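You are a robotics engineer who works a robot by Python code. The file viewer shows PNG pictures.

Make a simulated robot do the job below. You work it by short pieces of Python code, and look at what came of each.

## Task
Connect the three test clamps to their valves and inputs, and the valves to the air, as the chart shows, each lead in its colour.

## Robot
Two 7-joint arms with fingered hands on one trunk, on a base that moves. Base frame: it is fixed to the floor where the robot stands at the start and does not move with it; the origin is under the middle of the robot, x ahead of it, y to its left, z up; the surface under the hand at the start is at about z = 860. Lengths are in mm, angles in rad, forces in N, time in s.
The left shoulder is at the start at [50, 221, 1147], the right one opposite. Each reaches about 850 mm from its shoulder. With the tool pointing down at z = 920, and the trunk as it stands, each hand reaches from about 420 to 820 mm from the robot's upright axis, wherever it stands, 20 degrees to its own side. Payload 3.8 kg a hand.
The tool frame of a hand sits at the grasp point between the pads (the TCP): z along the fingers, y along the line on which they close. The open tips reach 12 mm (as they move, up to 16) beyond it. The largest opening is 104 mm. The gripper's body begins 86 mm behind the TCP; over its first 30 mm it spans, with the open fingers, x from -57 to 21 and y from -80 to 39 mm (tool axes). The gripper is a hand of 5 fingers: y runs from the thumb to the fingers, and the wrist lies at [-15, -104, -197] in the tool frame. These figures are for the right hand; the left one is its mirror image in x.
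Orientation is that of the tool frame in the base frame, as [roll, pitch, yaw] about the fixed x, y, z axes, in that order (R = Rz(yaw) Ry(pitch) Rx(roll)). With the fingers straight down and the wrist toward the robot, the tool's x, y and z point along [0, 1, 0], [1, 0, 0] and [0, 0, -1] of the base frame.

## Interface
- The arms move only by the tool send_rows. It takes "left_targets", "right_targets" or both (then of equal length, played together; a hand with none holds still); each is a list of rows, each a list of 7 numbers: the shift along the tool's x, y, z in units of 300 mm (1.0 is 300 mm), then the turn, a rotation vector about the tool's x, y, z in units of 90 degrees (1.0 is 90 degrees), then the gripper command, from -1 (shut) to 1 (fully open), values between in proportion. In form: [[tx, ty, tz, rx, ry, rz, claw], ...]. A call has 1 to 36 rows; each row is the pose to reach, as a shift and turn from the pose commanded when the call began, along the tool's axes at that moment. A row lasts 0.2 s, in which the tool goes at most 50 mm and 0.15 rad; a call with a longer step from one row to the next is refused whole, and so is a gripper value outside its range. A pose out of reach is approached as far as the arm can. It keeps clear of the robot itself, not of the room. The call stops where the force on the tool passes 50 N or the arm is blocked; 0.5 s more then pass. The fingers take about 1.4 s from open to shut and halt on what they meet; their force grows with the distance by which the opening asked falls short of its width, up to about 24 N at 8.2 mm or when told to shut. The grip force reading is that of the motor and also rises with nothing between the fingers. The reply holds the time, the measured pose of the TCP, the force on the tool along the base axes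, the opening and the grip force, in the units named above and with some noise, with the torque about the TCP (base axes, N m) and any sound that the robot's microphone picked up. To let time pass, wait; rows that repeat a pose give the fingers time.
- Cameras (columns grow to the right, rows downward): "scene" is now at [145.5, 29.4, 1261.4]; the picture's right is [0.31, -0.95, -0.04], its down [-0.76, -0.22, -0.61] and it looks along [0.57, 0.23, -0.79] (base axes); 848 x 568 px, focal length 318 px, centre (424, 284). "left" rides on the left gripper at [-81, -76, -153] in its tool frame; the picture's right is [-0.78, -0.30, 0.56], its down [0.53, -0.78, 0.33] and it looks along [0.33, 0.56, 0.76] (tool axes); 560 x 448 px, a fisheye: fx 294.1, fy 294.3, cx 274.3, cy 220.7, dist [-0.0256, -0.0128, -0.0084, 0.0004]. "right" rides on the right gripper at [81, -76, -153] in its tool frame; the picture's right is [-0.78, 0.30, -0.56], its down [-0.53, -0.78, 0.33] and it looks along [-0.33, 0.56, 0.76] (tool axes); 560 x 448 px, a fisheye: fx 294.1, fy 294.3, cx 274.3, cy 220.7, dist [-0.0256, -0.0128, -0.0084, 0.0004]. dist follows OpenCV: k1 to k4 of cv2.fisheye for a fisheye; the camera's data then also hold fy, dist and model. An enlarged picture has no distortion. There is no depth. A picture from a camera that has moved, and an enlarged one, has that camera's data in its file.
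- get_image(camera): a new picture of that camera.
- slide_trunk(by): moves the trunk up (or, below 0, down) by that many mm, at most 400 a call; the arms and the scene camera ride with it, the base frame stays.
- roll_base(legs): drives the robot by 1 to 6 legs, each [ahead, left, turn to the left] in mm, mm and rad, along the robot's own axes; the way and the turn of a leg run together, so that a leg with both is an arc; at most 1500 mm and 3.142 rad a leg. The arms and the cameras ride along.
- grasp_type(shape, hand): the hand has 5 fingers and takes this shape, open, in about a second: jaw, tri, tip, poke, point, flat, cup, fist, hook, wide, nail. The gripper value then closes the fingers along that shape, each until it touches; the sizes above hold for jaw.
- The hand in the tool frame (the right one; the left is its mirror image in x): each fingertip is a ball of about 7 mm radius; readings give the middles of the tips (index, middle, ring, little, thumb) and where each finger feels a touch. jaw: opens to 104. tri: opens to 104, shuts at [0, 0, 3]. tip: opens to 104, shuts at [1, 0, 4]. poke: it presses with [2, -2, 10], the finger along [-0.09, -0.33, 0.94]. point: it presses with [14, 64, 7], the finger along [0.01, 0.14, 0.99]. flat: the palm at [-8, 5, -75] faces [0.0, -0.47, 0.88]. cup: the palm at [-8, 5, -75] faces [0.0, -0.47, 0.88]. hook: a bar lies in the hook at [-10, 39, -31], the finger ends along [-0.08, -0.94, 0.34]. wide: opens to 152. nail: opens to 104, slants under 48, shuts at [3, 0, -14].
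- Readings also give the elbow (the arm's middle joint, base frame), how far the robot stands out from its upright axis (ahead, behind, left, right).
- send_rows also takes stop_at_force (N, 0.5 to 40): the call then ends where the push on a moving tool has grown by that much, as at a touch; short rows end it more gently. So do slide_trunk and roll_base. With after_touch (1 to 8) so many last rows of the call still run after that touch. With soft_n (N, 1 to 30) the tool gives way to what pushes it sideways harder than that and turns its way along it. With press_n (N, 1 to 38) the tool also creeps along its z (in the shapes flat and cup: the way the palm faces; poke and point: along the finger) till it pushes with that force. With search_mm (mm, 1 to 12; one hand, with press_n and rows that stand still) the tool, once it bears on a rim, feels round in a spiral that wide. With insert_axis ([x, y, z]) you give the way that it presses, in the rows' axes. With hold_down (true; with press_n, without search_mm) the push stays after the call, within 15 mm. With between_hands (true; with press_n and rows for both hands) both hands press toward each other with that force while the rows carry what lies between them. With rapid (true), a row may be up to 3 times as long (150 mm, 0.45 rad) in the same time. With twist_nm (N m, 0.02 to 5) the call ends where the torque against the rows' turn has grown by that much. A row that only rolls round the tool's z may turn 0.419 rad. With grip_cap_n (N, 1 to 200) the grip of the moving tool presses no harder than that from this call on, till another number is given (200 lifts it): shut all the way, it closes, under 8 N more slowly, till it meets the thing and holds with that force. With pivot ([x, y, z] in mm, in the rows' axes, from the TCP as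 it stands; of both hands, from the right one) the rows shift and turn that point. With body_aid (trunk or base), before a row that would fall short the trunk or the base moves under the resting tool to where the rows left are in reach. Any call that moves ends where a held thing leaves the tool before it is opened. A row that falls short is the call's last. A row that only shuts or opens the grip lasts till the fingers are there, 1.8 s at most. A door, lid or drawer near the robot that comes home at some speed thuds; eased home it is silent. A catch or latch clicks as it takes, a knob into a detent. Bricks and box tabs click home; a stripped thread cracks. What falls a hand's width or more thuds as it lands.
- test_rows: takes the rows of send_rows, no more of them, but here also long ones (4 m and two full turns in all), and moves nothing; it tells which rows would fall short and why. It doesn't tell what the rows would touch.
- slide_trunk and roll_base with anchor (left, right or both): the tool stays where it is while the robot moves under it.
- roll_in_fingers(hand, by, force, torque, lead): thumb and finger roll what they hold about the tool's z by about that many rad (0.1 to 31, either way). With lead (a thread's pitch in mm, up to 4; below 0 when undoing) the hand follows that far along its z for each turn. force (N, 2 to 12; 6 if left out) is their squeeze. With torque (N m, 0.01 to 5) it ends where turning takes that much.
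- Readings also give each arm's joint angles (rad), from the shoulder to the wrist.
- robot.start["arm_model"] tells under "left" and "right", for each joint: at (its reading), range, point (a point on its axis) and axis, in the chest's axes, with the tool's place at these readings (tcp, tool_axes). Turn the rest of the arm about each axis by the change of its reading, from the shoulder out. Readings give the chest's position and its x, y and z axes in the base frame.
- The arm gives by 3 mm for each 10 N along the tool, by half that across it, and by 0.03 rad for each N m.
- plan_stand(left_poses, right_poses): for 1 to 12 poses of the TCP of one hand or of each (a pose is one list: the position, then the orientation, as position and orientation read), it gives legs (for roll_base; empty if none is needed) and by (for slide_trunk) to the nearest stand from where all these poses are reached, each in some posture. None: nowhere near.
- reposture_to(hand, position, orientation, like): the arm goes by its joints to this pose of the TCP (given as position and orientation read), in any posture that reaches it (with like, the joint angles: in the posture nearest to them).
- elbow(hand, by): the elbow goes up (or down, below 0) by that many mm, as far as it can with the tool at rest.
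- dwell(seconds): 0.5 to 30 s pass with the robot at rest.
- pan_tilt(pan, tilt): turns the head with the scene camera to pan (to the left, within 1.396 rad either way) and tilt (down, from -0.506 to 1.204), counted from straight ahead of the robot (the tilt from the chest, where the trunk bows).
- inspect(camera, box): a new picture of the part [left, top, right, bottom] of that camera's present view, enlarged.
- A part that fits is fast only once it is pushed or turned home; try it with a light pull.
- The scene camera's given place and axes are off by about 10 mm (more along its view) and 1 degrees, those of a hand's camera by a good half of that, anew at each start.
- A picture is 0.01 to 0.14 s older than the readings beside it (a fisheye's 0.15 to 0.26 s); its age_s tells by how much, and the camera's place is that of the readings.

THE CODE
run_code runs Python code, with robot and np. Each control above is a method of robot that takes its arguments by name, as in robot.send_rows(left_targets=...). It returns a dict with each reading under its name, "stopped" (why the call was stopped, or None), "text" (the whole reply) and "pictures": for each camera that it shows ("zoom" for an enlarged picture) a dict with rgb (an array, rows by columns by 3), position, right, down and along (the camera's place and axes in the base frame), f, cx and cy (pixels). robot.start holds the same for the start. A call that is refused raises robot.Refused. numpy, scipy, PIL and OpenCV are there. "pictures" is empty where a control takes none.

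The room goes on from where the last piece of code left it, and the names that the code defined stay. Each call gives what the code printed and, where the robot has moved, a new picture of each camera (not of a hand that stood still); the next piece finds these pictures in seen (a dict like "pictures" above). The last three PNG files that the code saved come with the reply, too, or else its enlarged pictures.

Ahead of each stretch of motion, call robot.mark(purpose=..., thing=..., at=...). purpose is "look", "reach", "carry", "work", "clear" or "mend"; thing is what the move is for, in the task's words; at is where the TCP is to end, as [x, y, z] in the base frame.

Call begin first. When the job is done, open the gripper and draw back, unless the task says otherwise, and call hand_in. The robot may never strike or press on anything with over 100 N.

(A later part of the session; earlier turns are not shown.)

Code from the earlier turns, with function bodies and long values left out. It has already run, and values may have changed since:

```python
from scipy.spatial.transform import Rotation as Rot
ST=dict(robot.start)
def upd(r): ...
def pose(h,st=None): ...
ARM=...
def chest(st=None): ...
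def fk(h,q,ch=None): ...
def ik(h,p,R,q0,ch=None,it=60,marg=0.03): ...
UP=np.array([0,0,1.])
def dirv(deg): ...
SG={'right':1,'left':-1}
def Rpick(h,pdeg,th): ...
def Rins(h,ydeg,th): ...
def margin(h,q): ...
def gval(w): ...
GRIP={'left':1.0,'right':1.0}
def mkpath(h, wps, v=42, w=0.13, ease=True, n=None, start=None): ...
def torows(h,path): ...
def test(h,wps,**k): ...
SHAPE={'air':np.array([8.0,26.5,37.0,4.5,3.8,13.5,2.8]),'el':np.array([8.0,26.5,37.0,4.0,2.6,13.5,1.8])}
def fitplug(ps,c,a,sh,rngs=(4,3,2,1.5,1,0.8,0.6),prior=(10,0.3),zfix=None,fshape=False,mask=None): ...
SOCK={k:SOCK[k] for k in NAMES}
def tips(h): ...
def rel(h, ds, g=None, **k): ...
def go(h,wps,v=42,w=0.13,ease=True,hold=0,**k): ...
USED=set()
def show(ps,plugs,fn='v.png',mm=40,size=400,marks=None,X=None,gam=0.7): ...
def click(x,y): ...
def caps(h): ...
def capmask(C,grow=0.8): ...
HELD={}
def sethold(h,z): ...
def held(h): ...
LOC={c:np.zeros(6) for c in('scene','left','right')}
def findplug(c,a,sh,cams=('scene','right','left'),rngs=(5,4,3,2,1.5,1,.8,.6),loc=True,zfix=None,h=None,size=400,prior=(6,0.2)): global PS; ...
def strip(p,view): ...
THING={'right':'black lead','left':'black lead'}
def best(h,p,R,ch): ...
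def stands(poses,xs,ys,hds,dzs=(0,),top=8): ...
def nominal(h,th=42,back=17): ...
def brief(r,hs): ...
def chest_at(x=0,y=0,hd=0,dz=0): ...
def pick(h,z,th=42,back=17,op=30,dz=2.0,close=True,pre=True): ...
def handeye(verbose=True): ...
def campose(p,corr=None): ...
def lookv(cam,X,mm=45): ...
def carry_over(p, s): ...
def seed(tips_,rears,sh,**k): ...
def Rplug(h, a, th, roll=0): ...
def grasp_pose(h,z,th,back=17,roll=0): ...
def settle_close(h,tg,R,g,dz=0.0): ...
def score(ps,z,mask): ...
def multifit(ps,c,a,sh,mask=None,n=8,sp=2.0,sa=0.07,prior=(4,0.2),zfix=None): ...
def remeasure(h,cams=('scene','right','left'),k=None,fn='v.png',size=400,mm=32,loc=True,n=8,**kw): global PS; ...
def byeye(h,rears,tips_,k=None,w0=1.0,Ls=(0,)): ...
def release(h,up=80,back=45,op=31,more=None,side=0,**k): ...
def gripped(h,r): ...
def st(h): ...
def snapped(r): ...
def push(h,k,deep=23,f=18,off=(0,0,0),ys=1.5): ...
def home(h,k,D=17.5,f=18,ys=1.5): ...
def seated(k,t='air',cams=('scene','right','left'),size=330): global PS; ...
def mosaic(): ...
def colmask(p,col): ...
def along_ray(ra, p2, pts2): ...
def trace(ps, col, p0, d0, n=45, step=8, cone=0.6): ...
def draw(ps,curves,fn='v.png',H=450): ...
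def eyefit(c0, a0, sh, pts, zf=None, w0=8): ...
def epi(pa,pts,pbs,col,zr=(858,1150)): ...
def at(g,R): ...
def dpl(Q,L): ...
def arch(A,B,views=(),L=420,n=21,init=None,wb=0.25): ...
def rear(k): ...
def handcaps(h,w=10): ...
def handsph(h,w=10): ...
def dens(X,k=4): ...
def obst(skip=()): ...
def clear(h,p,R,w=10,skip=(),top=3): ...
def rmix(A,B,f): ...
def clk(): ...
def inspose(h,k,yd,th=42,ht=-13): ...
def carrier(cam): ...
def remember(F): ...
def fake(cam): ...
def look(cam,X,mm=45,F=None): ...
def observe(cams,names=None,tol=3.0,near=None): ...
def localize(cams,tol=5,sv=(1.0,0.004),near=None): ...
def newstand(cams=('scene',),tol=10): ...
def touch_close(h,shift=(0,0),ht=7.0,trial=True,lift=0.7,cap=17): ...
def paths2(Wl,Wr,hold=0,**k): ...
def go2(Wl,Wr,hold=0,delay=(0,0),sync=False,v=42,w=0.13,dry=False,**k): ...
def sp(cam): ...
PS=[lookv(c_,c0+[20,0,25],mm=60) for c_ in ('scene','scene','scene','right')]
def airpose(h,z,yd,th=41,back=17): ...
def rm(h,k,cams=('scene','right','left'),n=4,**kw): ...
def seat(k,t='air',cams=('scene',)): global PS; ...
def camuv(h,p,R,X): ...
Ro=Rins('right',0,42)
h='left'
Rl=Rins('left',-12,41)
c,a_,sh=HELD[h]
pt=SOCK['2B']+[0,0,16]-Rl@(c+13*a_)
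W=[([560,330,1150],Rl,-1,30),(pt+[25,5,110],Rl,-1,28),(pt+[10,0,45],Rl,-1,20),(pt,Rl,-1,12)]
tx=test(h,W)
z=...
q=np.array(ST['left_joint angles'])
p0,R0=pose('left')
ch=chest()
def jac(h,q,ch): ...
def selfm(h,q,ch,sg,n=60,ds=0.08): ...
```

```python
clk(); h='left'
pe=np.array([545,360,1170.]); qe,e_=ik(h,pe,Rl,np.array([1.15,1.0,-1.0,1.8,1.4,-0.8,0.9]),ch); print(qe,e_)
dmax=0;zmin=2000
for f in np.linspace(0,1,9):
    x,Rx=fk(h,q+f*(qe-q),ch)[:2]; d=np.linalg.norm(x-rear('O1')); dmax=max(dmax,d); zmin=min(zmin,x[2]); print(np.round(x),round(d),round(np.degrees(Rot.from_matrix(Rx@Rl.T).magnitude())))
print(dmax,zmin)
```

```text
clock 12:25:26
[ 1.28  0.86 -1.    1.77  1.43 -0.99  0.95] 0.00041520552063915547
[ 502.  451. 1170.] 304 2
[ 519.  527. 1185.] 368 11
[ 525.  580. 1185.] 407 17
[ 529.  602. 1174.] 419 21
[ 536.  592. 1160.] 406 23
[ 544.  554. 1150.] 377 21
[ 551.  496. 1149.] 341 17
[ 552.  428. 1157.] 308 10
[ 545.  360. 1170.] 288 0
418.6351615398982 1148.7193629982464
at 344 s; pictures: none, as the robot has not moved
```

```python
for S in ([400,440,1150],[380,420,1130],[400,400,1150],[350,420,1150]):
  for E in ([420,400,1150],[480,340,1160],[400,350,1150]):
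    qs=q.copy()
    for f in np.linspace(0,1,8)[1:]: qs,_=ik(h,p0+f*(np.array(S)-p0),Rl,qs,ch)
    qe,e_=ik(h,np.array(E,float),Rl,np.array([1.15,1.2,-1.0,2.0,1.5,-0.8,0.9]),ch)
    X=np.array([fk(h,qs+f*(qe-qs),ch)[0] for f in np.linspace(0,1,11)])
    print(S,E,np.round(qs,2),np.round(qe,2),'dmax',round(np.linalg.norm(X-rear('O1'),axis=1).max()),'zmin',round(X[:,2].min()),'ymax',round(X[:,1].max()))
for E in ([420,400,1150],[400,350,1150],[380,380,1130]):
    qe,e_=ik(h,np.array(E,float),Rl,np.array([1.15,1.2,-1.0,2.0,1.5,-0.8,0.9]),ch); X=np.array([fk(h,q+f*(qe-q),ch)[0] for f in np.linspace(0,1,11)])
    print('direct',E,np.round(qe,2),'dmax',round(np.linalg.norm(X-rear('O1'),axis=1).max()),'zmin',round(X[:,2].min()))
```

```text
[400, 440, 1150] [420, 400, 1150] [-0.03  1.99  0.07  2.36  2.02 -0.35  0.79] [ 1.16  1.3  -0.99  2.3   1.45 -0.84  1.13] dmax 283 zmin 1150 ymax 475
[400, 440, 1150] [480, 340, 1160] [-0.03  1.99  0.07  2.36  2.02 -0.35  0.79] [ 1.26  0.96 -1.05  2.04  1.32 -0.96  1.18] dmax 301 zmin 1150 ymax 485
[400, 440, 1150] [400, 350, 1150] [-0.03  1.99  0.07  2.36  2.02 -0.35  0.79] [ 1.21  1.15 -1.03  2.35  1.25 -0.93  1.36] dmax 273 zmin 1149 ymax 466
[380, 420, 1130] [420, 400, 1150] [-0.07  2.19  0.03  2.44  2.02 -0.13  0.87] [ 1.16  1.3  -0.99  2.3   1.45 -0.84  1.13] dmax 281 zmin 1130 ymax 476
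[380, 420, 1130] [480, 340, 1160] [-0.07  2.19  0.03  2.44  2.02 -0.13  0.87] [ 1.26  0.96 -1.05  2.04  1.32 -0.96  1.18] dmax 302 zmin 1130 ymax 487
[380, 420, 1130] [400, 350, 1150] [-0.07  2.19  0.03  2.44  2.02 -0.13  0.87] [ 1.21  1.15 -1.03  2.35  1.25 -0.93  1.36] dmax 267 zmin 1130 ymax 463
[400, 400, 1150] [420, 400, 1150] [-0.17  2.26  0.2   2.37  2.12 -0.14  0.87] [ 1.16  1.3  -0.99  2.3   1.45 -0.84  1.13] dmax 303 zmin 1150 ymax 488
[400, 400, 1150] [480, 340, 1160] [-0.17  2.26  0.2   2.37  2.12 -0.14  0.87] [ 1.26  0.96 -1.05  2.04  1.32 -0.96  1.18] dmax 330 zmin 1150 ymax 503
[400, 400, 1150] [400, 350, 1150] [-0.17  2.26  0.2   2.37  2.12 -0.14  0.87] [ 1.21  1.15 -1.03  2.35  1.25 -0.93  1.36] dmax 290 zmin 1150 ymax 476
[350, 420, 1150] [420, 400, 1150] [ 0.09  2.05  0.    2.48  2.03 -0.32  0.86] [ 1.16  1.3  -0.99  2.3   1.45 -0.84  1.13] dmax 275 zmin 1150 ymax 459
[350, 420, 1150] [480, 340, 1160] [ 0.09  2.05  0.    2.48  2.03 -0.32  0.86] [ 1.26  0.96 -1.05  2.04  1.32 -0.96  1.18] dmax 292 zmin 1151 ymax 465
[350, 420, 1150] [400, 350, 1150] [ 0.09  2.05  0.    2.48  2.03 -0.32  0.86] [ 1.21  1.15 -1.03  2.35  1.25 -0.93  1.36] dmax 264 zmin 1150 ymax 448
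direct [420, 400, 1150] [ 1.16  1.3  -0.99  2.3   1.45 -0.84  1.13] dmax 350 zmin 1147
direct [400, 350, 1150] [ 1.21  1.15 -1.03  2.35  1.25 -0.93  1.36] dmax 342 zmin 1139
direct [380, 380, 1130] [ 1.12  1.33 -1.02  2.44  1.28 -0.81  1.31] dmax 330 zmin 1126
at 344 s; pictures: none, as the robot has not moved
```

```python
clk(); h='left'
def rpy(R): return [float(x) for x in Rot.from_matrix(R).as_euler('xyz')]
def repost(h,p,R,like):
    r=upd(robot.reposture_to(hand=h,position=[float(x) for x in p],orientation=rpy(R),like=[float(x) for x in like])); brief(r,[h]); return r
robot.mark(purpose='carry',thing='black lead',at=pt.tolist())
r=repost(h,[420,400,1150],Rl,[1.16,1.3,-0.99,2.3,1.45,-0.84,1.13])
W=[([545,310,1150],Rl,-1,32),(pt+[25,5,110],Rl,-1,28),(pt+[10,0,45],Rl,-1,20),(pt,Rl,-1,12)]
tx=test(h,W); print(tx[:200])
if tx.startswith('every') and r.get('left_touch'):
    r=go(h,W,hold=2); st(h); clk()
    z=rm(h,'2B',n=7)
clk()
```

```text
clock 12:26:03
left t 347.2 p [419.1, 399.8, 1150.1] F [-0.8, 1.0, 0.0] w 12.8 g 8.8 q [1.1, 1.29, -0.92, 2.3, 1.45, -0.86, 1.12]
    {'left_touch': [[0.1, 8.5, 4.6], None, None, None, [0.0, -6.2, 2.9]], 'stops so far': 1}
every row is in reach
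left fingertips at the last pose, as now bent (base frame): [[577.0, 213.0, 966.0], [573.0, 263.0, 1009.0], [574.0, 281.0, 1002.0], [575.0, 292.0, 998.0], [553.0, 220.0, 968.0]]
left t 351.3 p [566.0, 217.9, 968.1] F [0.2, -0.4, 0.0] w 12.7 g 8.5 q [1.07, 0.44, -1.23, 1.41, 1.01, -0.65, 1.04]
    {'left_touch': [[-0.9, 8.6, 4.1], None, None, None, [0.4, -6.8, 2.3]], 'stops so far': 1}
  err [ 1.45  0.07 -1.93] [-0.14  0.01 -0.06]
  tips [-0.8, 13.0, 3.6] [0.4, -12.0, 2.5]
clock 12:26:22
scene n=12 was 0.19 now 0.15/0.35 ; right n=6 was 1.51 now 0.11/0.25 ; left n=2 was 1.92 now 0.03/0.04
scores [(85, 0.0), (85, 0.2), (85, 0.1), (83, 0.1), (82, 0.1)]
tool face [17.82 -0.96  8.2 ] axis [0.96 0.03 0.28] | base axis [ 0.14  0.52 -0.84] fit [(56, 0.15), (33, 0.11), (81, 0.08)]
tip - socket [ 1.34  4.93 15.05]
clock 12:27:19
at 351 s; pictures: scene, left, v.png
```

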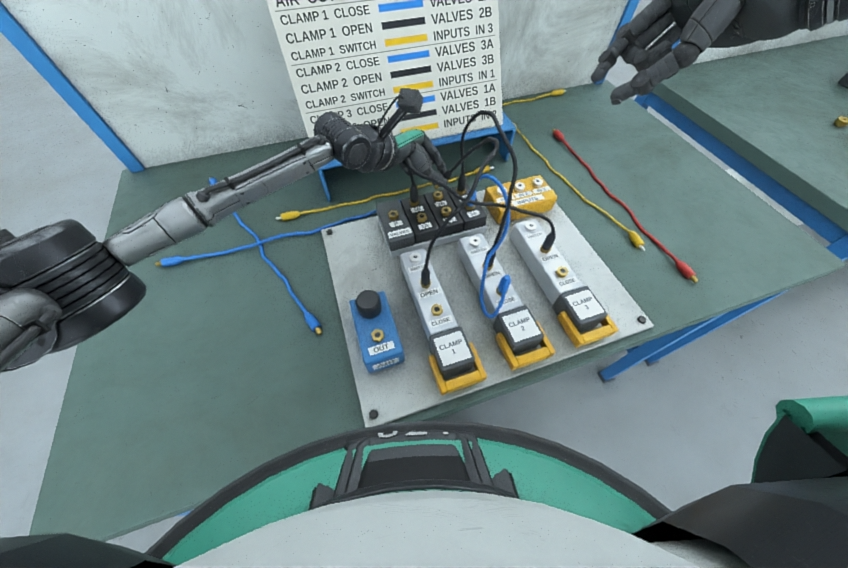

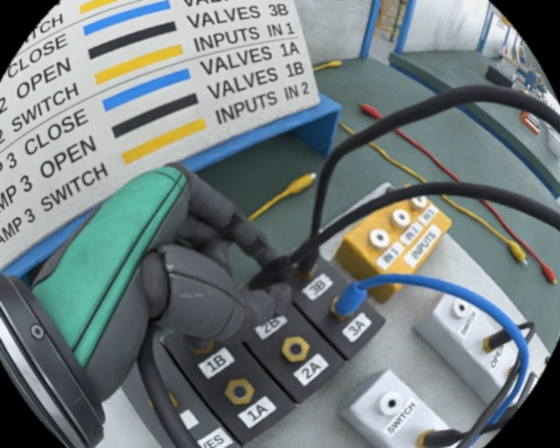

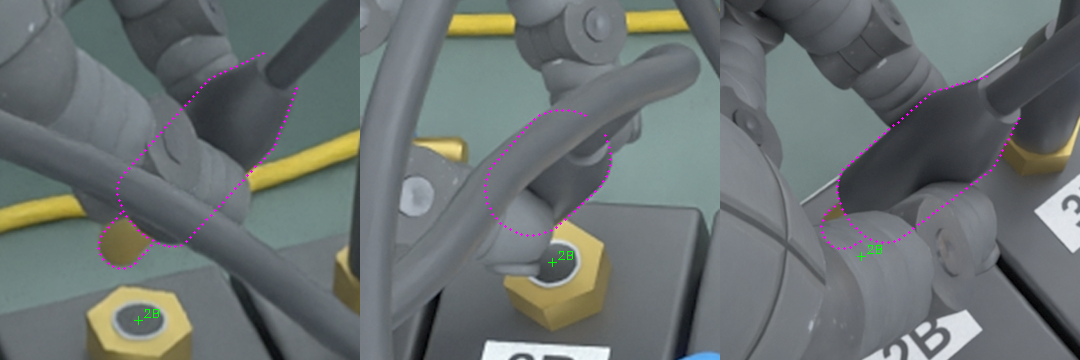

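```python
c,a_,sh=HELD[h]
def tilted(th,ht,yd=-12):
    R=Rins(h,yd,th); return SOCK['2B']+[0,0,ht]-R@(c+13*a_),R
for yd in (-12,-20):
  for th in (48,54,60,66,72):
    p_,R_=tilted(th,-3,yd); S,N=handsph(h); X=p_+S[:,:3]@R_.T; kk=[i for i,n in enumerate(N) if n=='k']
    print(yd,th,np.round(R_@a_,2),clear(h,p_,R_,skip=('2B','O3-1B')),'knuckle low',round((X[kk,2]-S[kk,3]).min()),round(best(h,p_,R_,chest())[0],2))
```

```text
-12 48 [ 0.12  0.42 -0.9 ] {'1B': ('k', 5), '3B': ('i', 15), 'O2-3B': ('i', 24)} knuckle low 942 0.86
-12 54 [ 0.1   0.33 -0.94] {'1B': ('k', 2), '3B': ('i', 18), 'O2-3B': ('i', 26)} knuckle low 936 0.88
-12 60 [ 0.08  0.23 -0.97] {'1B': ('k', 1), '3B': ('i', 22), 'nut1B': ('k', 23)} knuckle low 930 0.88
-12 66 [ 0.06  0.13 -0.99] {'1B': ('k', 3), 'nut1B': ('k', 20), '3B': ('i', 25)} knuckle low 923 0.85
-12 72 [ 0.03  0.02 -1.  ] {'1B': ('t', 2), 'nut1B': ('k', 18), 'nut1A': ('t', 26)} knuckle low 916 0.79
-20 48 [ 0.18  0.4  -0.9 ] {'1B': ('k', 10), '3B': ('i', 14), 'O2-3B': ('i', 23)} knuckle low 942 0.81
-20 54 [ 0.14  0.31 -0.94] {'1B': ('k', 8), '3B': ('i', 17), 'O2-3B': ('i', 25)} knuckle low 936 0.82
-20 60 [ 0.11  0.21 -0.97] {'1B': ('t', 5), '3B': ('i', 20), 'O2-3B': ('i', 27)} knuckle low 930 0.79
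-20 66 [ 0.07  0.12 -0.99] {'1B': ('t', 0), '3B': ('i', 23), 'nut1B': ('k', 26)} knuckle low 923 0.75
-20 72 [ 0.04  0.02 -1.  ] {'1B': ('t', -4), 'nut1B': ('k', 23), '3B': ('i', 26)} knuckle low 916 0.7
at 351 s; pictures: none, as the robot has not moved
```

```python
clk(); p_,R_=tilted(63,5,-16)
r=go(h,[(p_,R_,-1,5)],w=0.08,hold=2); st(h)
z=rm(h,'2B',n=5); clk()
```

```text
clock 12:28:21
left t 353.6 p [566.1, 225.4, 962.7] F [0.3, 0.5, 1.4] w 11.4 g 18.7 q [0.88, 0.42, -1.03, 1.24, 1.74, -0.5, 0.32]
    {'left_touch': [[-0.6, 8.1, 4.8], None, None, None, [-0.2, -7.3, 3.5]], 'stops so far': 1}
  err [-0.81  0.86  1.13] [ 0.61 -0.08 -0.04]
  tips [-0.9, 12.7, 4.0] [0.7, -11.9, 2.5]
scene n=12 was 0.21 now 0.10/0.56 ; right n=7 was 1.59 now 0.28/0.44 ; left n=6 was 1.57 now 0.03/0.10
scores [(108, 0.0), (107, 0.0), (106, 0.2), (106, 0.3), (101, 0.4)]
tool face [17.98  0.42  8.22] axis [0.97 0.06 0.25] | base axis [ 0.12  0.2  -0.97] fit [(50, 0.02), (72, 0.11), (86, 0.07)]
tip - socket [1.09 1.1  6.11]
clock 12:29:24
at 354 s; pictures: scene, left, v.png
```

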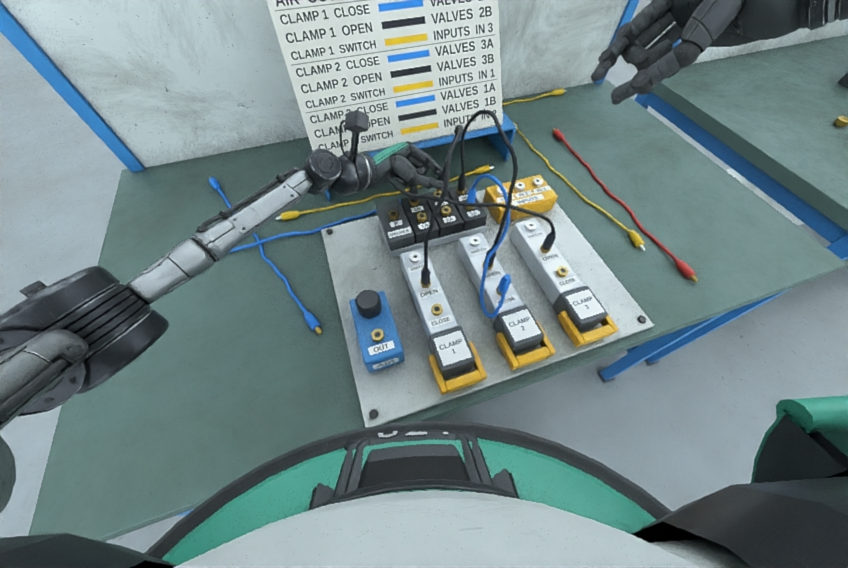

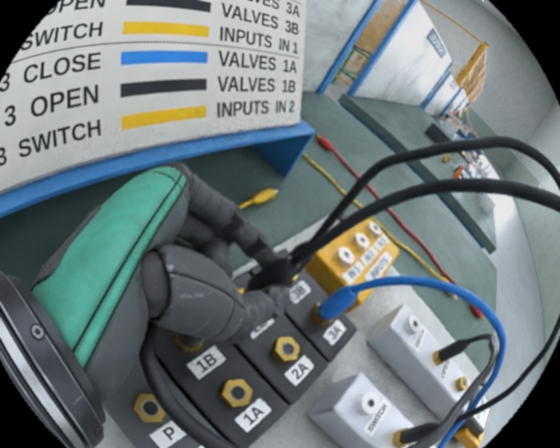

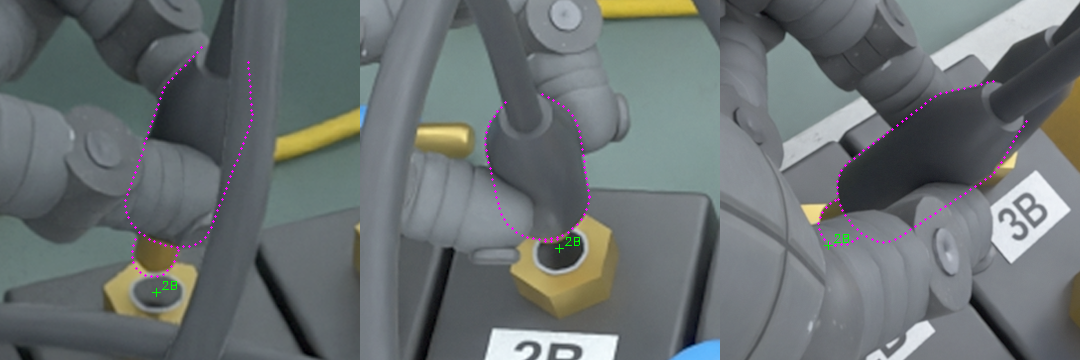

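```python
clk(); c,a_,sh=held(h); tip=c+13*a_; S=SOCK['2B']; d0=S+[0,0,0]-tip
robot.mark(purpose='work',thing='black lead into valves 2B',at=(pose(h)[0]+[2,5,-19]).tolist())
ds=[d0-a_*3.5,d0-a_*1.8,d0,d0+[0.1,0.2,-1.5],d0+[0.4,0.7,-3],d0+[0.9,1.6,-4.3]]
r=rel(h,ds,stop_at_force=4); c,a_,sh=held(h); e=c+13*a_-S; print('tip-socket',e)
if e[2]<-1.8:
    p0,R0=pose(h); pin=tips(h).mean(0); pl_=R0.T@(pin-p0); off=(c+13*a_)-pin; L=np.linalg.norm(off)
    g1=pin+np.r_[off[:2],0]+[0,0,-1.0]; R1=Rins(h,-16,50)
    W=[(g1-R0@pl_,R0,-1,2.0),(g1+[0,0,-1.0]-R1@pl_,R1,-1,3)]
    r=go(h,W,w=0.06,hold=2,stop_at_force=9); st(h)
    HELD[h]=nominal(h,52,17)+(SHAPE['air'],)
z=rm(h,'2B',n=5); clk()
```

```text
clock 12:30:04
left t 355.3 p [565.7, 224.4, 952.7] F [-1.4, 0.1, 5.8] w 10.5 g 19.1 q [0.86, 0.4, -1.02, 1.21, 1.76, -0.51, 0.28]
    {'left_touch': [[-1.5, 7.4, 4.6], None, None, None, [-0.3, -6.7, 3.3]], 'stops so far': 1}
tip-socket [ 0.59  0.02 -3.9 ]
left t 357.7 p [567.8, 228.6, 953.4] F [-1.1, -3.0, 2.0] w 10.6 g 19.0 q [1.02, 0.46, -1.23, 1.3, 1.46, -0.48, 0.64]
    {'left_touch': [[-2.3, 8.1, 3.9], None, None, None, [-0.6, -7.0, 3.0]], 'stops so far': 1}
  err [-0.96 -2.11  2.02] [-0.43  0.02  0.08]
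  tips [-2.0, 11.9, 4.4] [-0.4, -12.4, 2.2]
scene n=11 was 0.15 now 0.12/0.22 ; right n=7 was 2.20 now 0.09/0.58 ; left n=3 was 1.08 now 0.07/0.08
scores [(104, 0.0), (101, 0.3), (100, 0.0), (59, 5.9), (52, 2.9)]
tool face [14.45 -0.71 14.14] axis [0.81 0.02 0.59] | base axis [ 0.04  0.05 -1.  ] fit [(88, 0.16), (90, 0.11), (55, 0.09)]
tip - socket [-0.02  0.05 -3.92]
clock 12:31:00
at 358 s; pictures: scene, left, v.png
```

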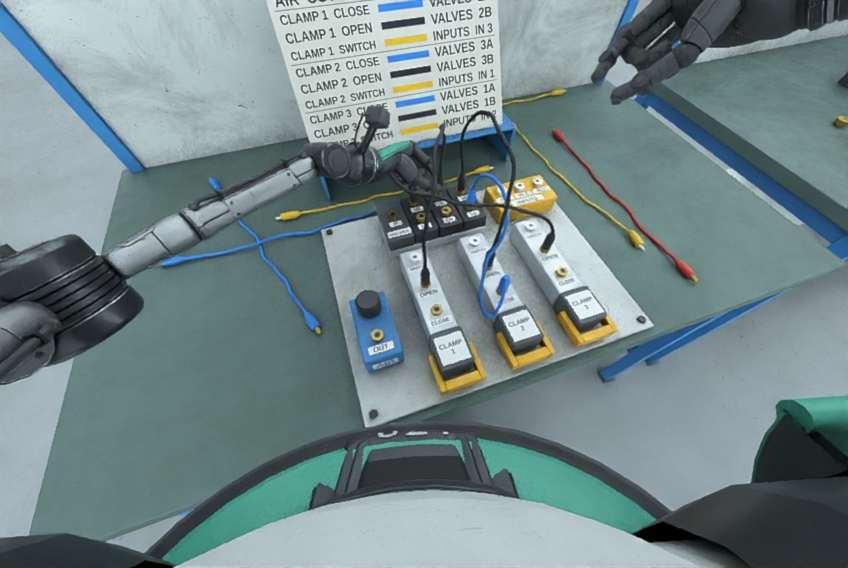

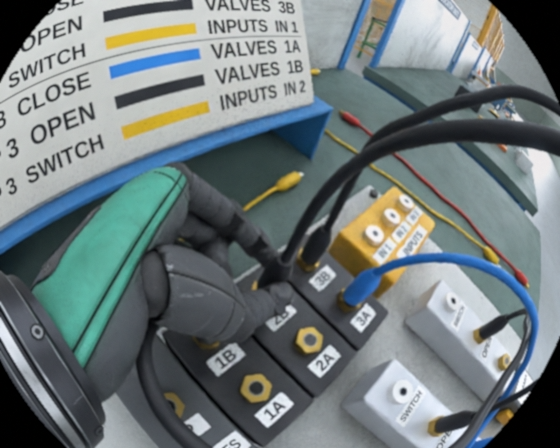

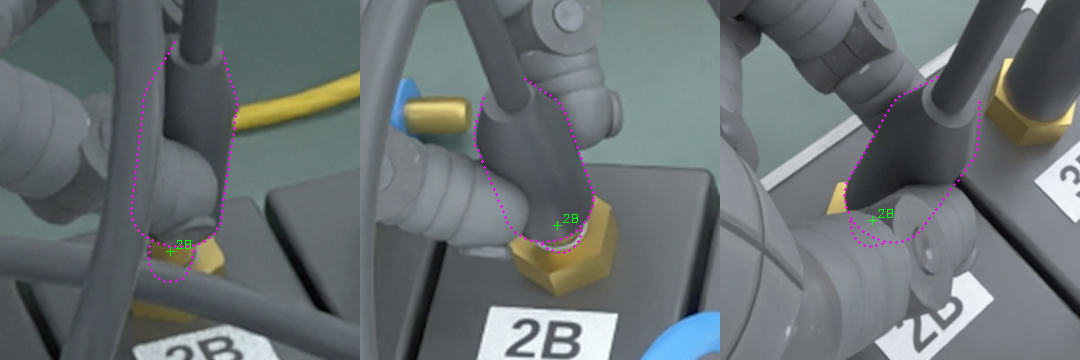

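```python
clk(); r=home(h,'2B',D=16.5,f=18,ys=0); seat('2B',cams=('scene','right')); print(USED); clk()
```

```text
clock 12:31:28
left t 359.6 p [568.9, 230.9, 942.2] F [-0.5, -1.2, 13.1] w 10.8 g 19.1 q [1.0, 0.45, -1.22, 1.27, 1.48, -0.47, 0.59]
    {'left_touch': [[-1.8, 8.5, 4.1], None, None, None, [-3.1, -7.6, 2.8]], 'heard': 'snap', 'stops so far': 1}
  tip-socket by reading [  1.21   2.31 -15.12] HEARD snap torque [0.03, -0.01, 0.01]
  tips [-2.0, 11.9, 4.4] [-2.8, -11.8, 2.0]
{'O2', '2B', 'O1', '3B', '3A', 'O3', 'C2', '1B'}
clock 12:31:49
at 360 s; pictures: scene, left, v.png
```

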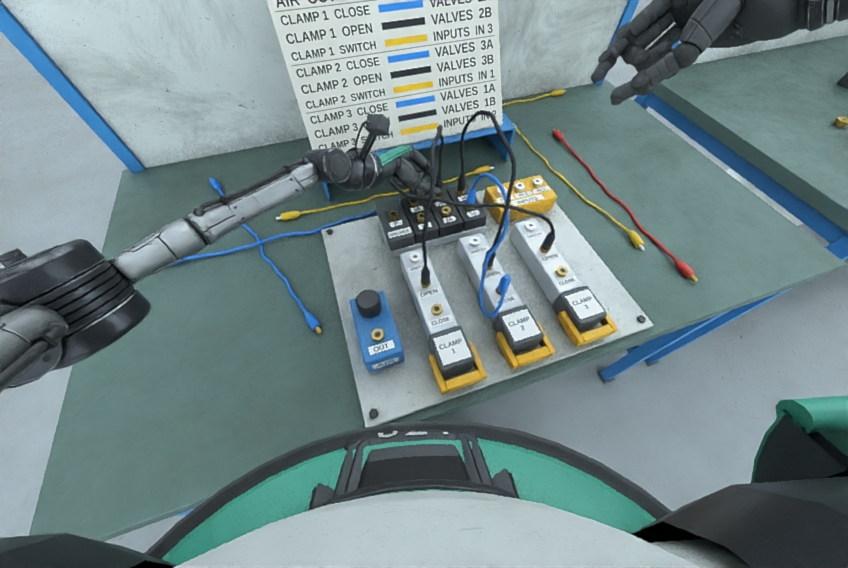

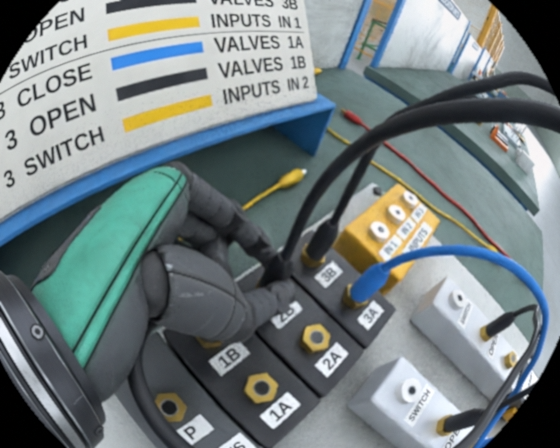

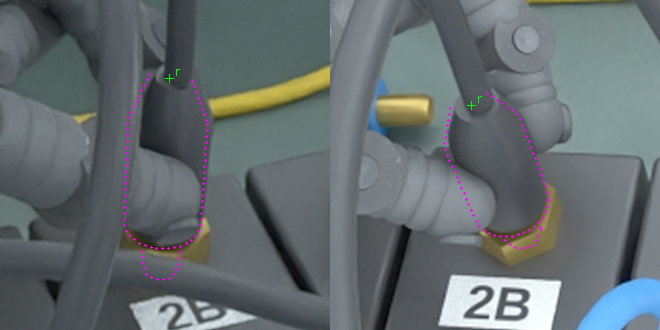

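```python
clk(); h='left'
def release2(h,W,op=24,dry=False,hold=2,**k):
    # unload, open, then follow W (absolute poses)
    p0,R0=pose(h); un=np.array([0,0,np.clip(ST[h+'_ft_force'][2]*0.62,0,13)]); g0=GRIP[h]
    P=[(p0+un*0.5,R0,g0),(p0+un*0.9,R0,g0),(p0+un*0.9,R0,gval(op))]; GRIP[h]=gval(op)
    Q=[(p+un,R,g) for p,R,g in mkpath(h,W,**k)]; GRIP[h]=g0; P+=Q; P+=[P[-1]]*hold
    assert len(P)<=36,len(P)
    robot.mark(purpose='clear',thing=THING[h],at=[float(x) for x in W[-1][0]])
    r=upd(robot.send_rows(**{h+'_targets':torows(h,P)},grip_cap_n=200)); GRIP[h]=P[-1][2]; brief(r,[h]); return r
p0,R0=pose(h); hh=SG[h]*np.cross(UP,dirv(-16))
r=release2(h,[(p0-8*hh+[0,0,18],R0,gval(24),10),(p0-25*hh+[8,0,70],Rins(h,-16,45),gval(24),22),(p0-90*hh+[0,0,150],None,gval(24),32)],hold=0)
THING['left']=THING['right']='yellow lead'
zY=(np.array([612,562,865.4]),dirv(95),SHAPE['el']); tg,Rg,g=grasp_pose(h,zY,56,17); print('cam',tg+Rg@np.array([-88,-91,-162]))
p0,R0=pose(h)
W=[([590,470,1080],rmix(R0,Rg,0.6),gval(25),35),(tg+[0,0,70],Rg,gval(25),30),(tg+[0,0,10],Rg,gval(25),15)]
tx=test(h,W); print(tx[:200]); print([clear(h,q_[0],q_[1],top=1) for q_ in mkpath(h,W)[::3]])
if tx.startswith('every'):
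    robot.mark(purpose='reach',thing='yellow lead',at=tg.tolist())
    r=go(h,W,hold=2); LOC['left']=np.zeros(6)
    z=findplug(zY[0],zY[1],SHAPE['el'],cams=('scene','left','right'),h=h,zfix=865.4,loc=False,size=360); print(tips(h).mean(0),z[0]-17*z[1])
clk()
```

```text
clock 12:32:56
left t 363.2 p [593.6, 320.5, 1092.2] F [0.0, -0.6, -0.1] w 26.3 g 0.1 q [1.23, 0.67, -1.11, 1.45, 1.54, -0.81, 0.68]
    {'stops so far': 1}
cam [537.22 372.65 953.9 ]
every row is in reach
left fingertips at the last pose, as now bent (base frame): [[633.0, 544.0, 876.0], [612.0, 521.0, 923.0], [608.0, 529.0, 940.0], [607.0, 536.0, 952.0], [594.0, 540.0, 877.0]]
[{'O3-1B': ('t', 98)}, {'O3-1B': ('t', 138)}, {'O3-1B': ('t', 182)}, {'O3-1B': ('c', 102)}, {'O3-1B': ('c', 76)}, {'nutP': ('c', 51)}]
left t 367.2 p [616.1, 542.6, 878.3] F [0.6, -0.8, 0.4] w 26.3 g 0.1 q [1.32, 0.5, -1.74, 1.24, 0.54, -1.35, 1.03]
    {'stops so far': 1}
  err [ 2.48 -0.9  -0.5 ] [ 0.03  0.03 -0.04]
face [607.79 556.73 866.98] axis [-0.15  0.99 -0.05] deg 98.4 [(70, 0.15), (82, 0.07), (48, 0.42)]
[615.39 544.35 875.72] [610.27 539.93 867.81]
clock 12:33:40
at 367 s; pictures: scene, left, v.png
```

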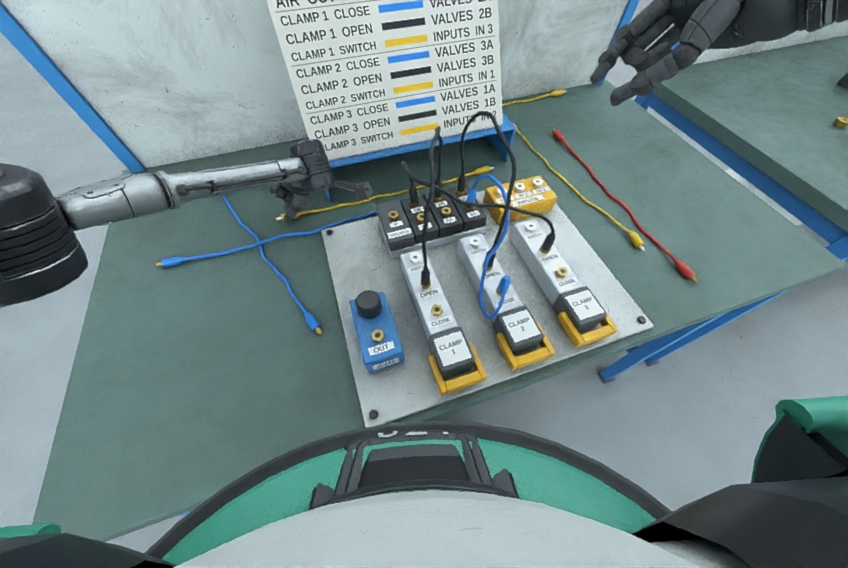

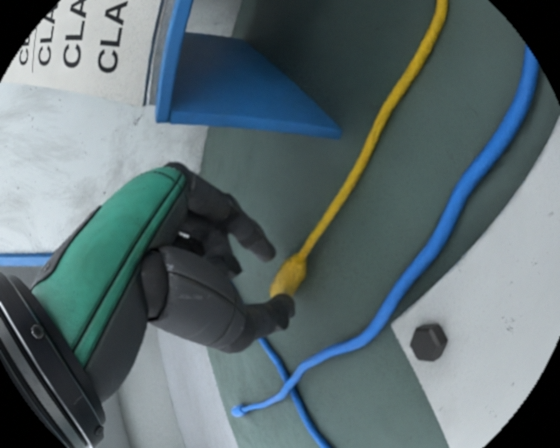

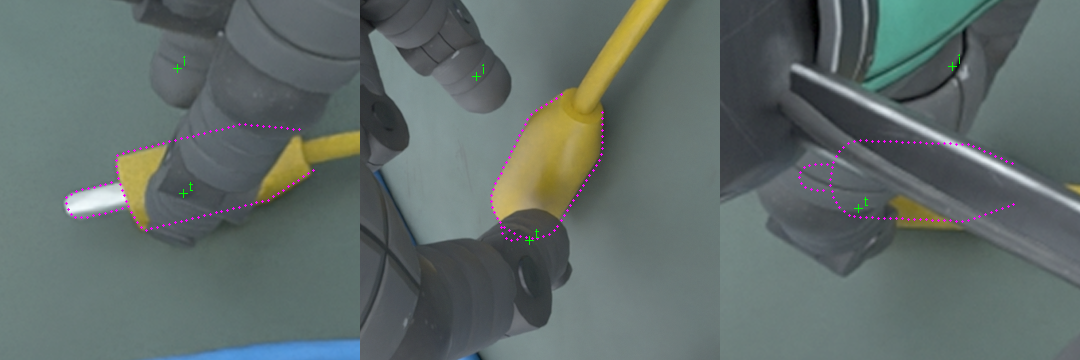

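```python
clk()
def lightpinch(h,z,th,back=17,cap=7,zt=869.0):
    hd=np.degrees(np.arctan2(z[1][1],z[1][0])); R1=Rpick(h,hd,th); p,R=pose(h); t=tips(h).mean(0); tl=R.T@(t-p)
    g=z[0]-back*z[1]; zs=[x for x in (zt+7,zt+4.5,zt+2.5,zt+1,zt-0.3,zt-1.5,zt-2.6) if x<t[2]+0.5]
    P=[(np.r_[g[:2],x]-R1@tl,R1,GRIP[h]) for x in zs]
    r=upd(robot.send_rows(**{h+'_targets':torows(h,P)},stop_at_force=2.8)); brief(r,[h]); print('  tips',tips(h).mean(0),'aim',g)
    r=rel(h,[[0,0,0.6 if r[h+'_ft_force'][2]>1 else 0]]*3,g=[GRIP[h],-1,-1],grip_cap_n=cap); st(h); return r
def flatten(h,xy,hd,th=38,mid=None):
    p,R=pose(h); t=tips(h).mean(0); tl=R.T@(t-p); R1=Rpick(h,hd,th); th0=np.degrees(np.arcsin(-R[2,2]))
    Rm=Rpick(h,hd,th0-3) if mid is None else mid; g0=t+0.75*(np.r_[xy,t[2]]-t)+[0,0,1.0]
    W=[(g0-Rm@tl,Rm,-1,12),(np.r_[xy,t[2]-1.5]-R1@tl,R1,-1,10)]
    print('  cams',[np.round(q[0]+q[1]@np.array([88*SG[h],-91,-162])) for q in W])
    robot.mark(purpose='carry',thing=THING[h],at=W[-1][0].tolist())
    r=go(h,W,w=0.1); r=rel(h,[[0,0,-d] for d in (1,2,3,3.8)],stop_at_force=3.5); st(h); print('  tips',tips(h).mean(0)); return r
def firm(h,up=20,cap=18):
    r=rel(h,[[0,0,d] for d in (2,6,12)],g=-1); 
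    r=rel(h,[[0,0,d] for d in (3,6,up-12,up-12)],g=-1,grip_cap_n=cap); st(h); return r
r=lightpinch(h,z,56)
if r.get('left_touch'):
    r=flatten(h,[606,590],97)
    r=firm(h)
    HELD[h]=nominal(h,40,17)+(SHAPE['el'],); z=remeasure(h,cams=('scene','left'),loc=False,n=4,size=330)
clk()
```

```text
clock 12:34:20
left t 368.8 p [609.7, 536.3, 871.4] F [0.8, 0.2, 2.7] w 26.4 g 0.1 q [1.3, 0.47, -1.73, 1.21, 0.54, -1.39, 1.08]
    {'left_touch': [[-3.3, 21.0, 12.3], None, None, None, [-3.1, -23.5, 12.0]], 'stops so far': 1}
  tips [609.65 538.43 868.61] aim [610.27 539.93 867.81]
left t 369.9 p [610.3, 536.1, 873.3] F [-0.1, -0.1, 3.0] w 9.5 g 3.5 q [1.3, 0.46, -1.73, 1.2, 0.54, -1.39, 1.08]
    {'left_touch': [[-1.7, 12.8, 10.3], None, None, None, [-1.3, -10.0, 6.3]], 'stops so far': 1}
  tips [-0.2, 14.5, 5.5] [0.1, -13.1, 3.5]
  cams [array([537., 397., 951.]), array([538., 395., 901.])]
left t 372.0 p [606.4, 583.9, 870.5] F [-0.2, -1.4, 5.4] w 9.4 g 7.3 q [1.3, 0.41, -1.86, 1.1, 0.46, -1.49, 0.97]
    {'left_touch': [[-2.4, 8.8, 6.7], None, None, None, [0.4, -9.5, 3.3]], 'stops so far': 1}
  err [ 0.67 -2.53 -0.35] [-0.18 -0.22 -0.08]
left t 373.4 p [606.4, 585.3, 870.3] F [0.1, 0.7, 1.6] w 10.4 g 7.0 q [1.3, 0.41, -1.86, 1.1, 0.46, -1.5, 0.97]
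   STOPPED: stopped in row 4 (left hand): the force on the tool changed by as much as was asked; the commanded pose now lies on the row's line, as far along as the tool got {'left_touch': [[-1.6, 7.7, 3.4], None, None, None, [-1.0, -8.1, 2.6]], 'stops so far': 1}
  tips [-0.7, 9.9, 3.9] [-0.8, -11.7, 2.4]
  tips [605.26 587.18 867.76]
left t 374.4 p [605.9, 586.8, 882.4] F [-0.2, 0.5, 1.0] w 8.3 g 2.9 q [1.32, 0.43, -1.85, 1.15, 0.46, -1.52, 0.96]
    {'left_touch': [[-5.2, 3.3, 5.8], None, None, None, [-5.4, -4.8, 6.0]], 'stops so far': 1}
left t 375.5 p [603.4, 585.6, 886.0] F [0.7, -0.6, 0.0] w 0.0 g 4.0 q [1.32, 0.44, -1.84, 1.16, 0.46, -1.53, 0.95]
   STOPPED: stopped in row 4 (left hand): the held thing left the tool; the commanded pose is now the measured one {'stops so far': 1}
  tips [-2.3, 6.4, 4.5] [0.1, -7.2, 3.0]
scores [(-8, 0.0), (-19, 9.2), (-21, 7.5), (-23, 12.5)]
tool face [ 7.25  6.71 18.8 ] axis [0.48 0.26 0.84] | base axis [ 0.14  0.98 -0.14] fit [(13, 0.01), (43, 0.1)]
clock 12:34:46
at 375 s; pictures: scene, left, v.png
```

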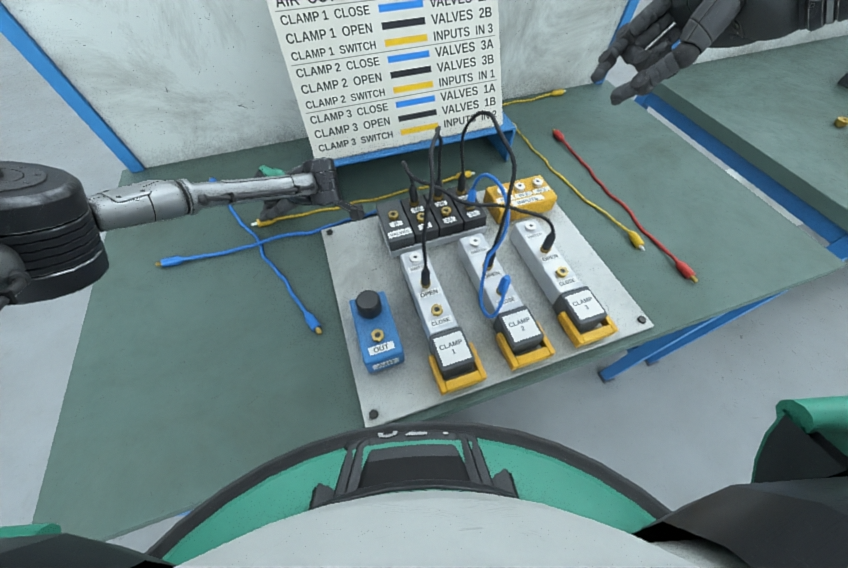

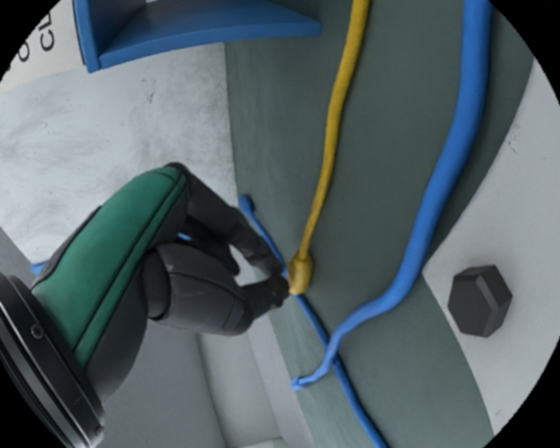

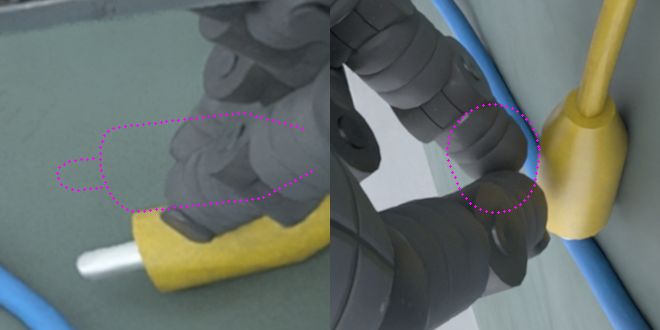

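```python
clk()
c0,a0,sh=eyefit([603,612,865.4],dirv(98),SHAPE['el'],[(80,266,13),(592,112,-37)],zf=865.4)
z=fitplug(PS,c0,a0,SHAPE['el'],rngs=(3,2,1.5,1,.8,.6),zfix=865.4,mask=capmask(caps(h))); print(z[0],z[1],z[3])
hd=np.degrees(np.arctan2(z[1][1],z[1][0])); zY=(z[0],dirv(hd),SHAPE['el']); tg,Rg,g=grasp_pose(h,zY,39,15); print(hd,'cam',tg+Rg@np.array([-88,-91,-162]))
robot.mark(purpose='mend',thing='yellow lead',at=tg.tolist())
r=go(h,[(np.r_[tg[:2],pose(h)[0][2]],Rg,gval(25),5),(tg+[0,0,10],Rg,gval(25),4)],hold=2,grip_cap_n=200)
z=findplug(zY[0],zY[1],SHAPE['el'],cams=('scene','left'),h=h,loc=False,size=360); print(tips(h).mean(0),z[0]-15*z[1]); print(SHAPE)
clk()
```

```text
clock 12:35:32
eye [599.7  606.9  865.38] [-0.08  1.   -0.05] 94.4 res 0.01
[597.71 605.   867.49] [-0.14  0.99 -0.01] [(104, 0.12), (79, 0.05)]
98.31450667528325 cam [536.41 395.16 903.85]
left t 377.0 p [602.4, 588.3, 881.3] F [-0.4, -0.7, 0.1] w 27.4 g 0.1 q [1.31, 0.44, -1.83, 1.15, 0.46, -1.53, 0.96]
    {'stops so far': 1}
  err [2.16 0.61 1.01] [ 0.3   0.28 -0.39]
face [599.56 605.36 867.48] axis [-0.15  0.99 -0.04] deg 98.9 [(45, 0.05), (91, 0.11)]
[601.03 591.22 879.8 ] [601.87 590.55 868.01]
{'air': array([ 8.1 , 25.7 , 37.  ,  4.15,  4.  , 13.  ,  3.3 ]), 'el': array([ 8.1 , 25.7 , 37.  ,  4.15,  2.8 , 13.  ,  2.1 ])}
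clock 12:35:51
at 377 s; pictures: scene, left, v.png
```

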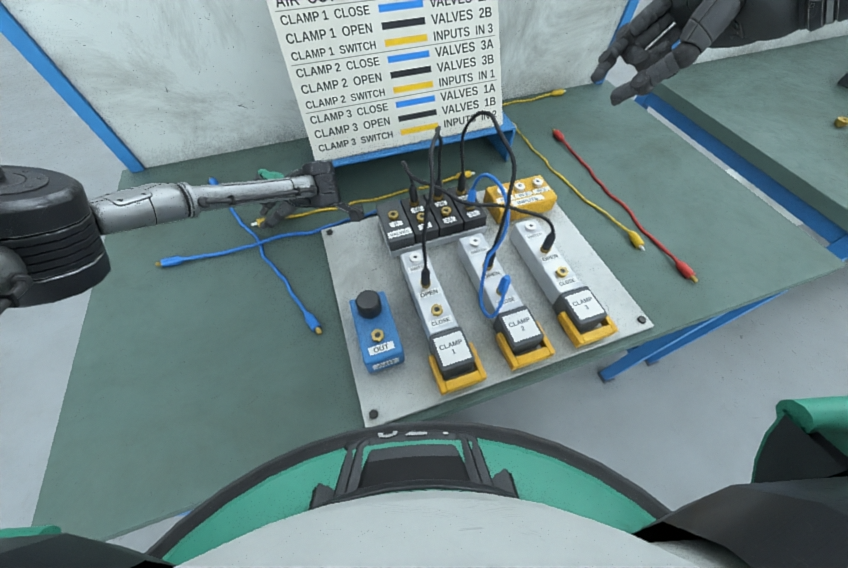

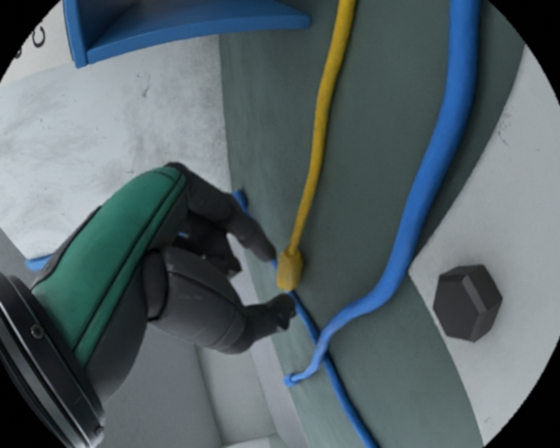

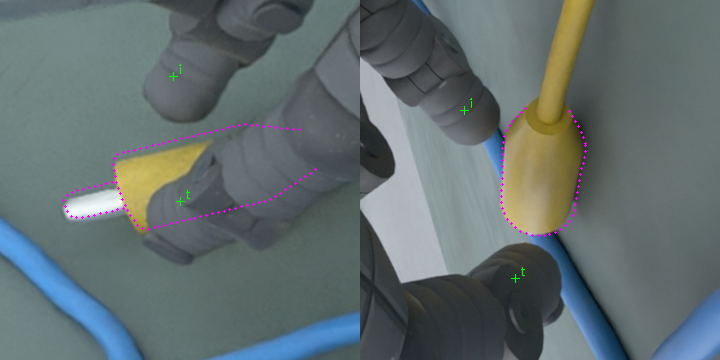

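```python
clk()
def pinch(h,z,back=16,cap=20,lift=0.9,zt=None,trial=16):
    p,R=pose(h); t=tips(h).mean(0); g=z[0]-back*z[1]; s=np.r_[(g-t)[:2],0]; zt=zt or g[2]
    ht=t[2]-zt; ds=[d for d in (ht-9,ht-6,ht-3.5,ht-1.8,ht-0.5,ht+0.7,ht+1.8,ht+2.8) if d>0]
    r=rel(h,[s-[0,0,d] for d in ds],stop_at_force=2.8); dz=tips(h).mean(0)[2]-zt; print('  tips-aim',tips(h).mean(0)-np.r_[g[:2],zt])
    if dz>2.0:
        r=rel(h,[[0,0,-d] for d in np.linspace(0,dz+2,5)[1:]],stop_at_force=3.5); dz=tips(h).mean(0)[2]-zt; print('  again',dz)
    if dz>2.5: print('NOT CLOSED'); return r
    up=lift if (r['stopped'] or r.get(h+'_touch')) else 0
    r=rel(h,[[0,0,up]]*3,g=[GRIP[h],-1,-1],grip_cap_n=cap); st(h)
    if trial and r.get(h+'_touch'):
        robot.mark(purpose='carry',thing=THING[h],at=(pose(h)[0]+[0,0,trial]).tolist())
        r=rel(h,[[0,0,d] for d in (2,6,12,trial,trial)],g=-1); st(h)
    return r
r=pinch(h,z,back=15)
HELD[h]=nominal(h,40,15)+(SHAPE['el'],); z=remeasure(h,cams=('scene','left'),loc=False,n=4,size=330); clk()
```

```text
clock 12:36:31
left t 379.1 p [603.4, 587.1, 870.5] F [0.7, 0.0, 0.6] w 22.0 g 3.7 q [1.29, 0.42, -1.83, 1.11, 0.45, -1.51, 0.97]
   STOPPED: stopped in row 8 (left hand): the force on the tool changed by as much as was asked; the commanded pose now lies on the row's line, as far along as the tool got {'left_touch': [[-3.4, 13.7, 10.1], None, None, None, [0.3, -7.4, 2.5]], 'stops so far': 1}
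  tips-aim [ 1.1  -1.83  0.64]
left t 380.5 p [601.4, 588.1, 871.1] F [-0.3, 1.2, 0.1] w 17.5 g 8.6 q [1.29, 0.42, -1.83, 1.12, 0.45, -1.51, 0.97]
    {'left_touch': [[-1.6, 8.1, 3.6], None, None, None, [-0.7, -8.1, 2.2]], 'stops so far': 1}
  tips [-2.0, 11.8, 2.9] [-0.4, -12.6, 2.6]
left t 381.6 p [602.2, 587.0, 886.4] F [0.2, 0.1, -1.7] w 17.5 g 9.2 q [1.31, 0.44, -1.82, 1.16, 0.46, -1.54, 0.96]
    {'left_touch': [[-0.8, 8.1, 2.9], None, None, None, [-1.5, -7.3, 2.2]], 'stops so far': 1}
  tips [-2.0, 11.8, 2.9] [-0.4, -12.6, 2.6]
scores [(93, 0.0), (92, 0.2), (90, 0.1), (65, 1.5)]
tool face [ 8.62 -2.96 14.91] axis [ 0.62 -0.    0.78] | base axis [-0.15  0.99 -0.  ] fit [(105, 0.09), (65, 0.12)]
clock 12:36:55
at 382 s; pictures: scene, left, v.png
```

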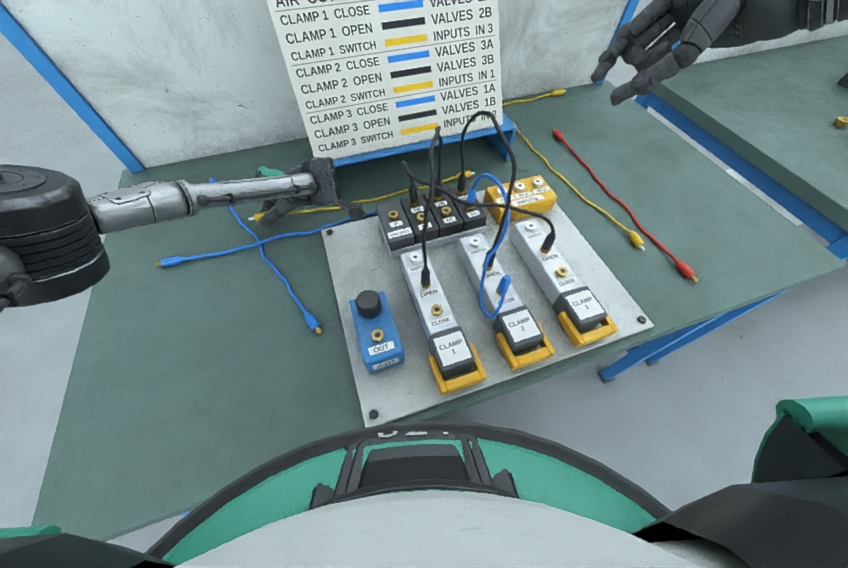

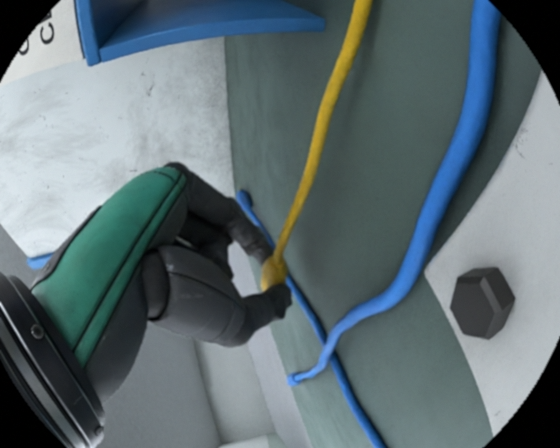

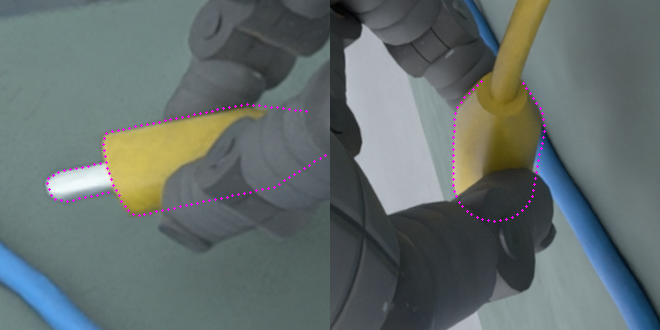

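```python
clk(); p0,R0=pose('left'); Rt=Rpick('left',10,-12); Ra=Rins('right',25,42)
Wl=[(p0+[-6,45,35],R0,-1,22),([575,760,1010],rmix(R0,Rt,0.2),-1,34),([520,690,1180],rmix(R0,Rt,0.7),-1,34),([470,590,1265],Rt,-1,28),([455,560,1310],Rt,-1,14),([452,555,1370],Rt,-1,14),([452,555,1530],Rt,-1,30)]
Wr=[([430,300,1200],rmix(pose('right')[1],Ra,0.6),gval(36),25),([450,440,1110],Ra,gval(36),20)]
P,ok=go2(Wl,Wr,delay=(0,14),sync=True,dry=True)
if ok:
    robot.mark(purpose='carry',thing='yellow lead',at=[452,555,1530])
    r=go2(Wl,Wr,delay=(0,14),sync=True,hold=0); st('left')
    r=upd(robot.dwell(seconds=2))
clk()
```

```text
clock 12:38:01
35 rows left hand would fall short: row 19, 20, 21, 22, 23, 24, 25, 26, 27, 28, 29, 30, 31, 32 (row 19: joint 4 at its end (1 is at the shoulder); short by 8.0 mm and 0.017 rad; another posture of the arm reaches the last pose; with body_aid the robot looks for a place from which the rows are in reach)
left 
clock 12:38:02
at 382 s; pictures: scene
```

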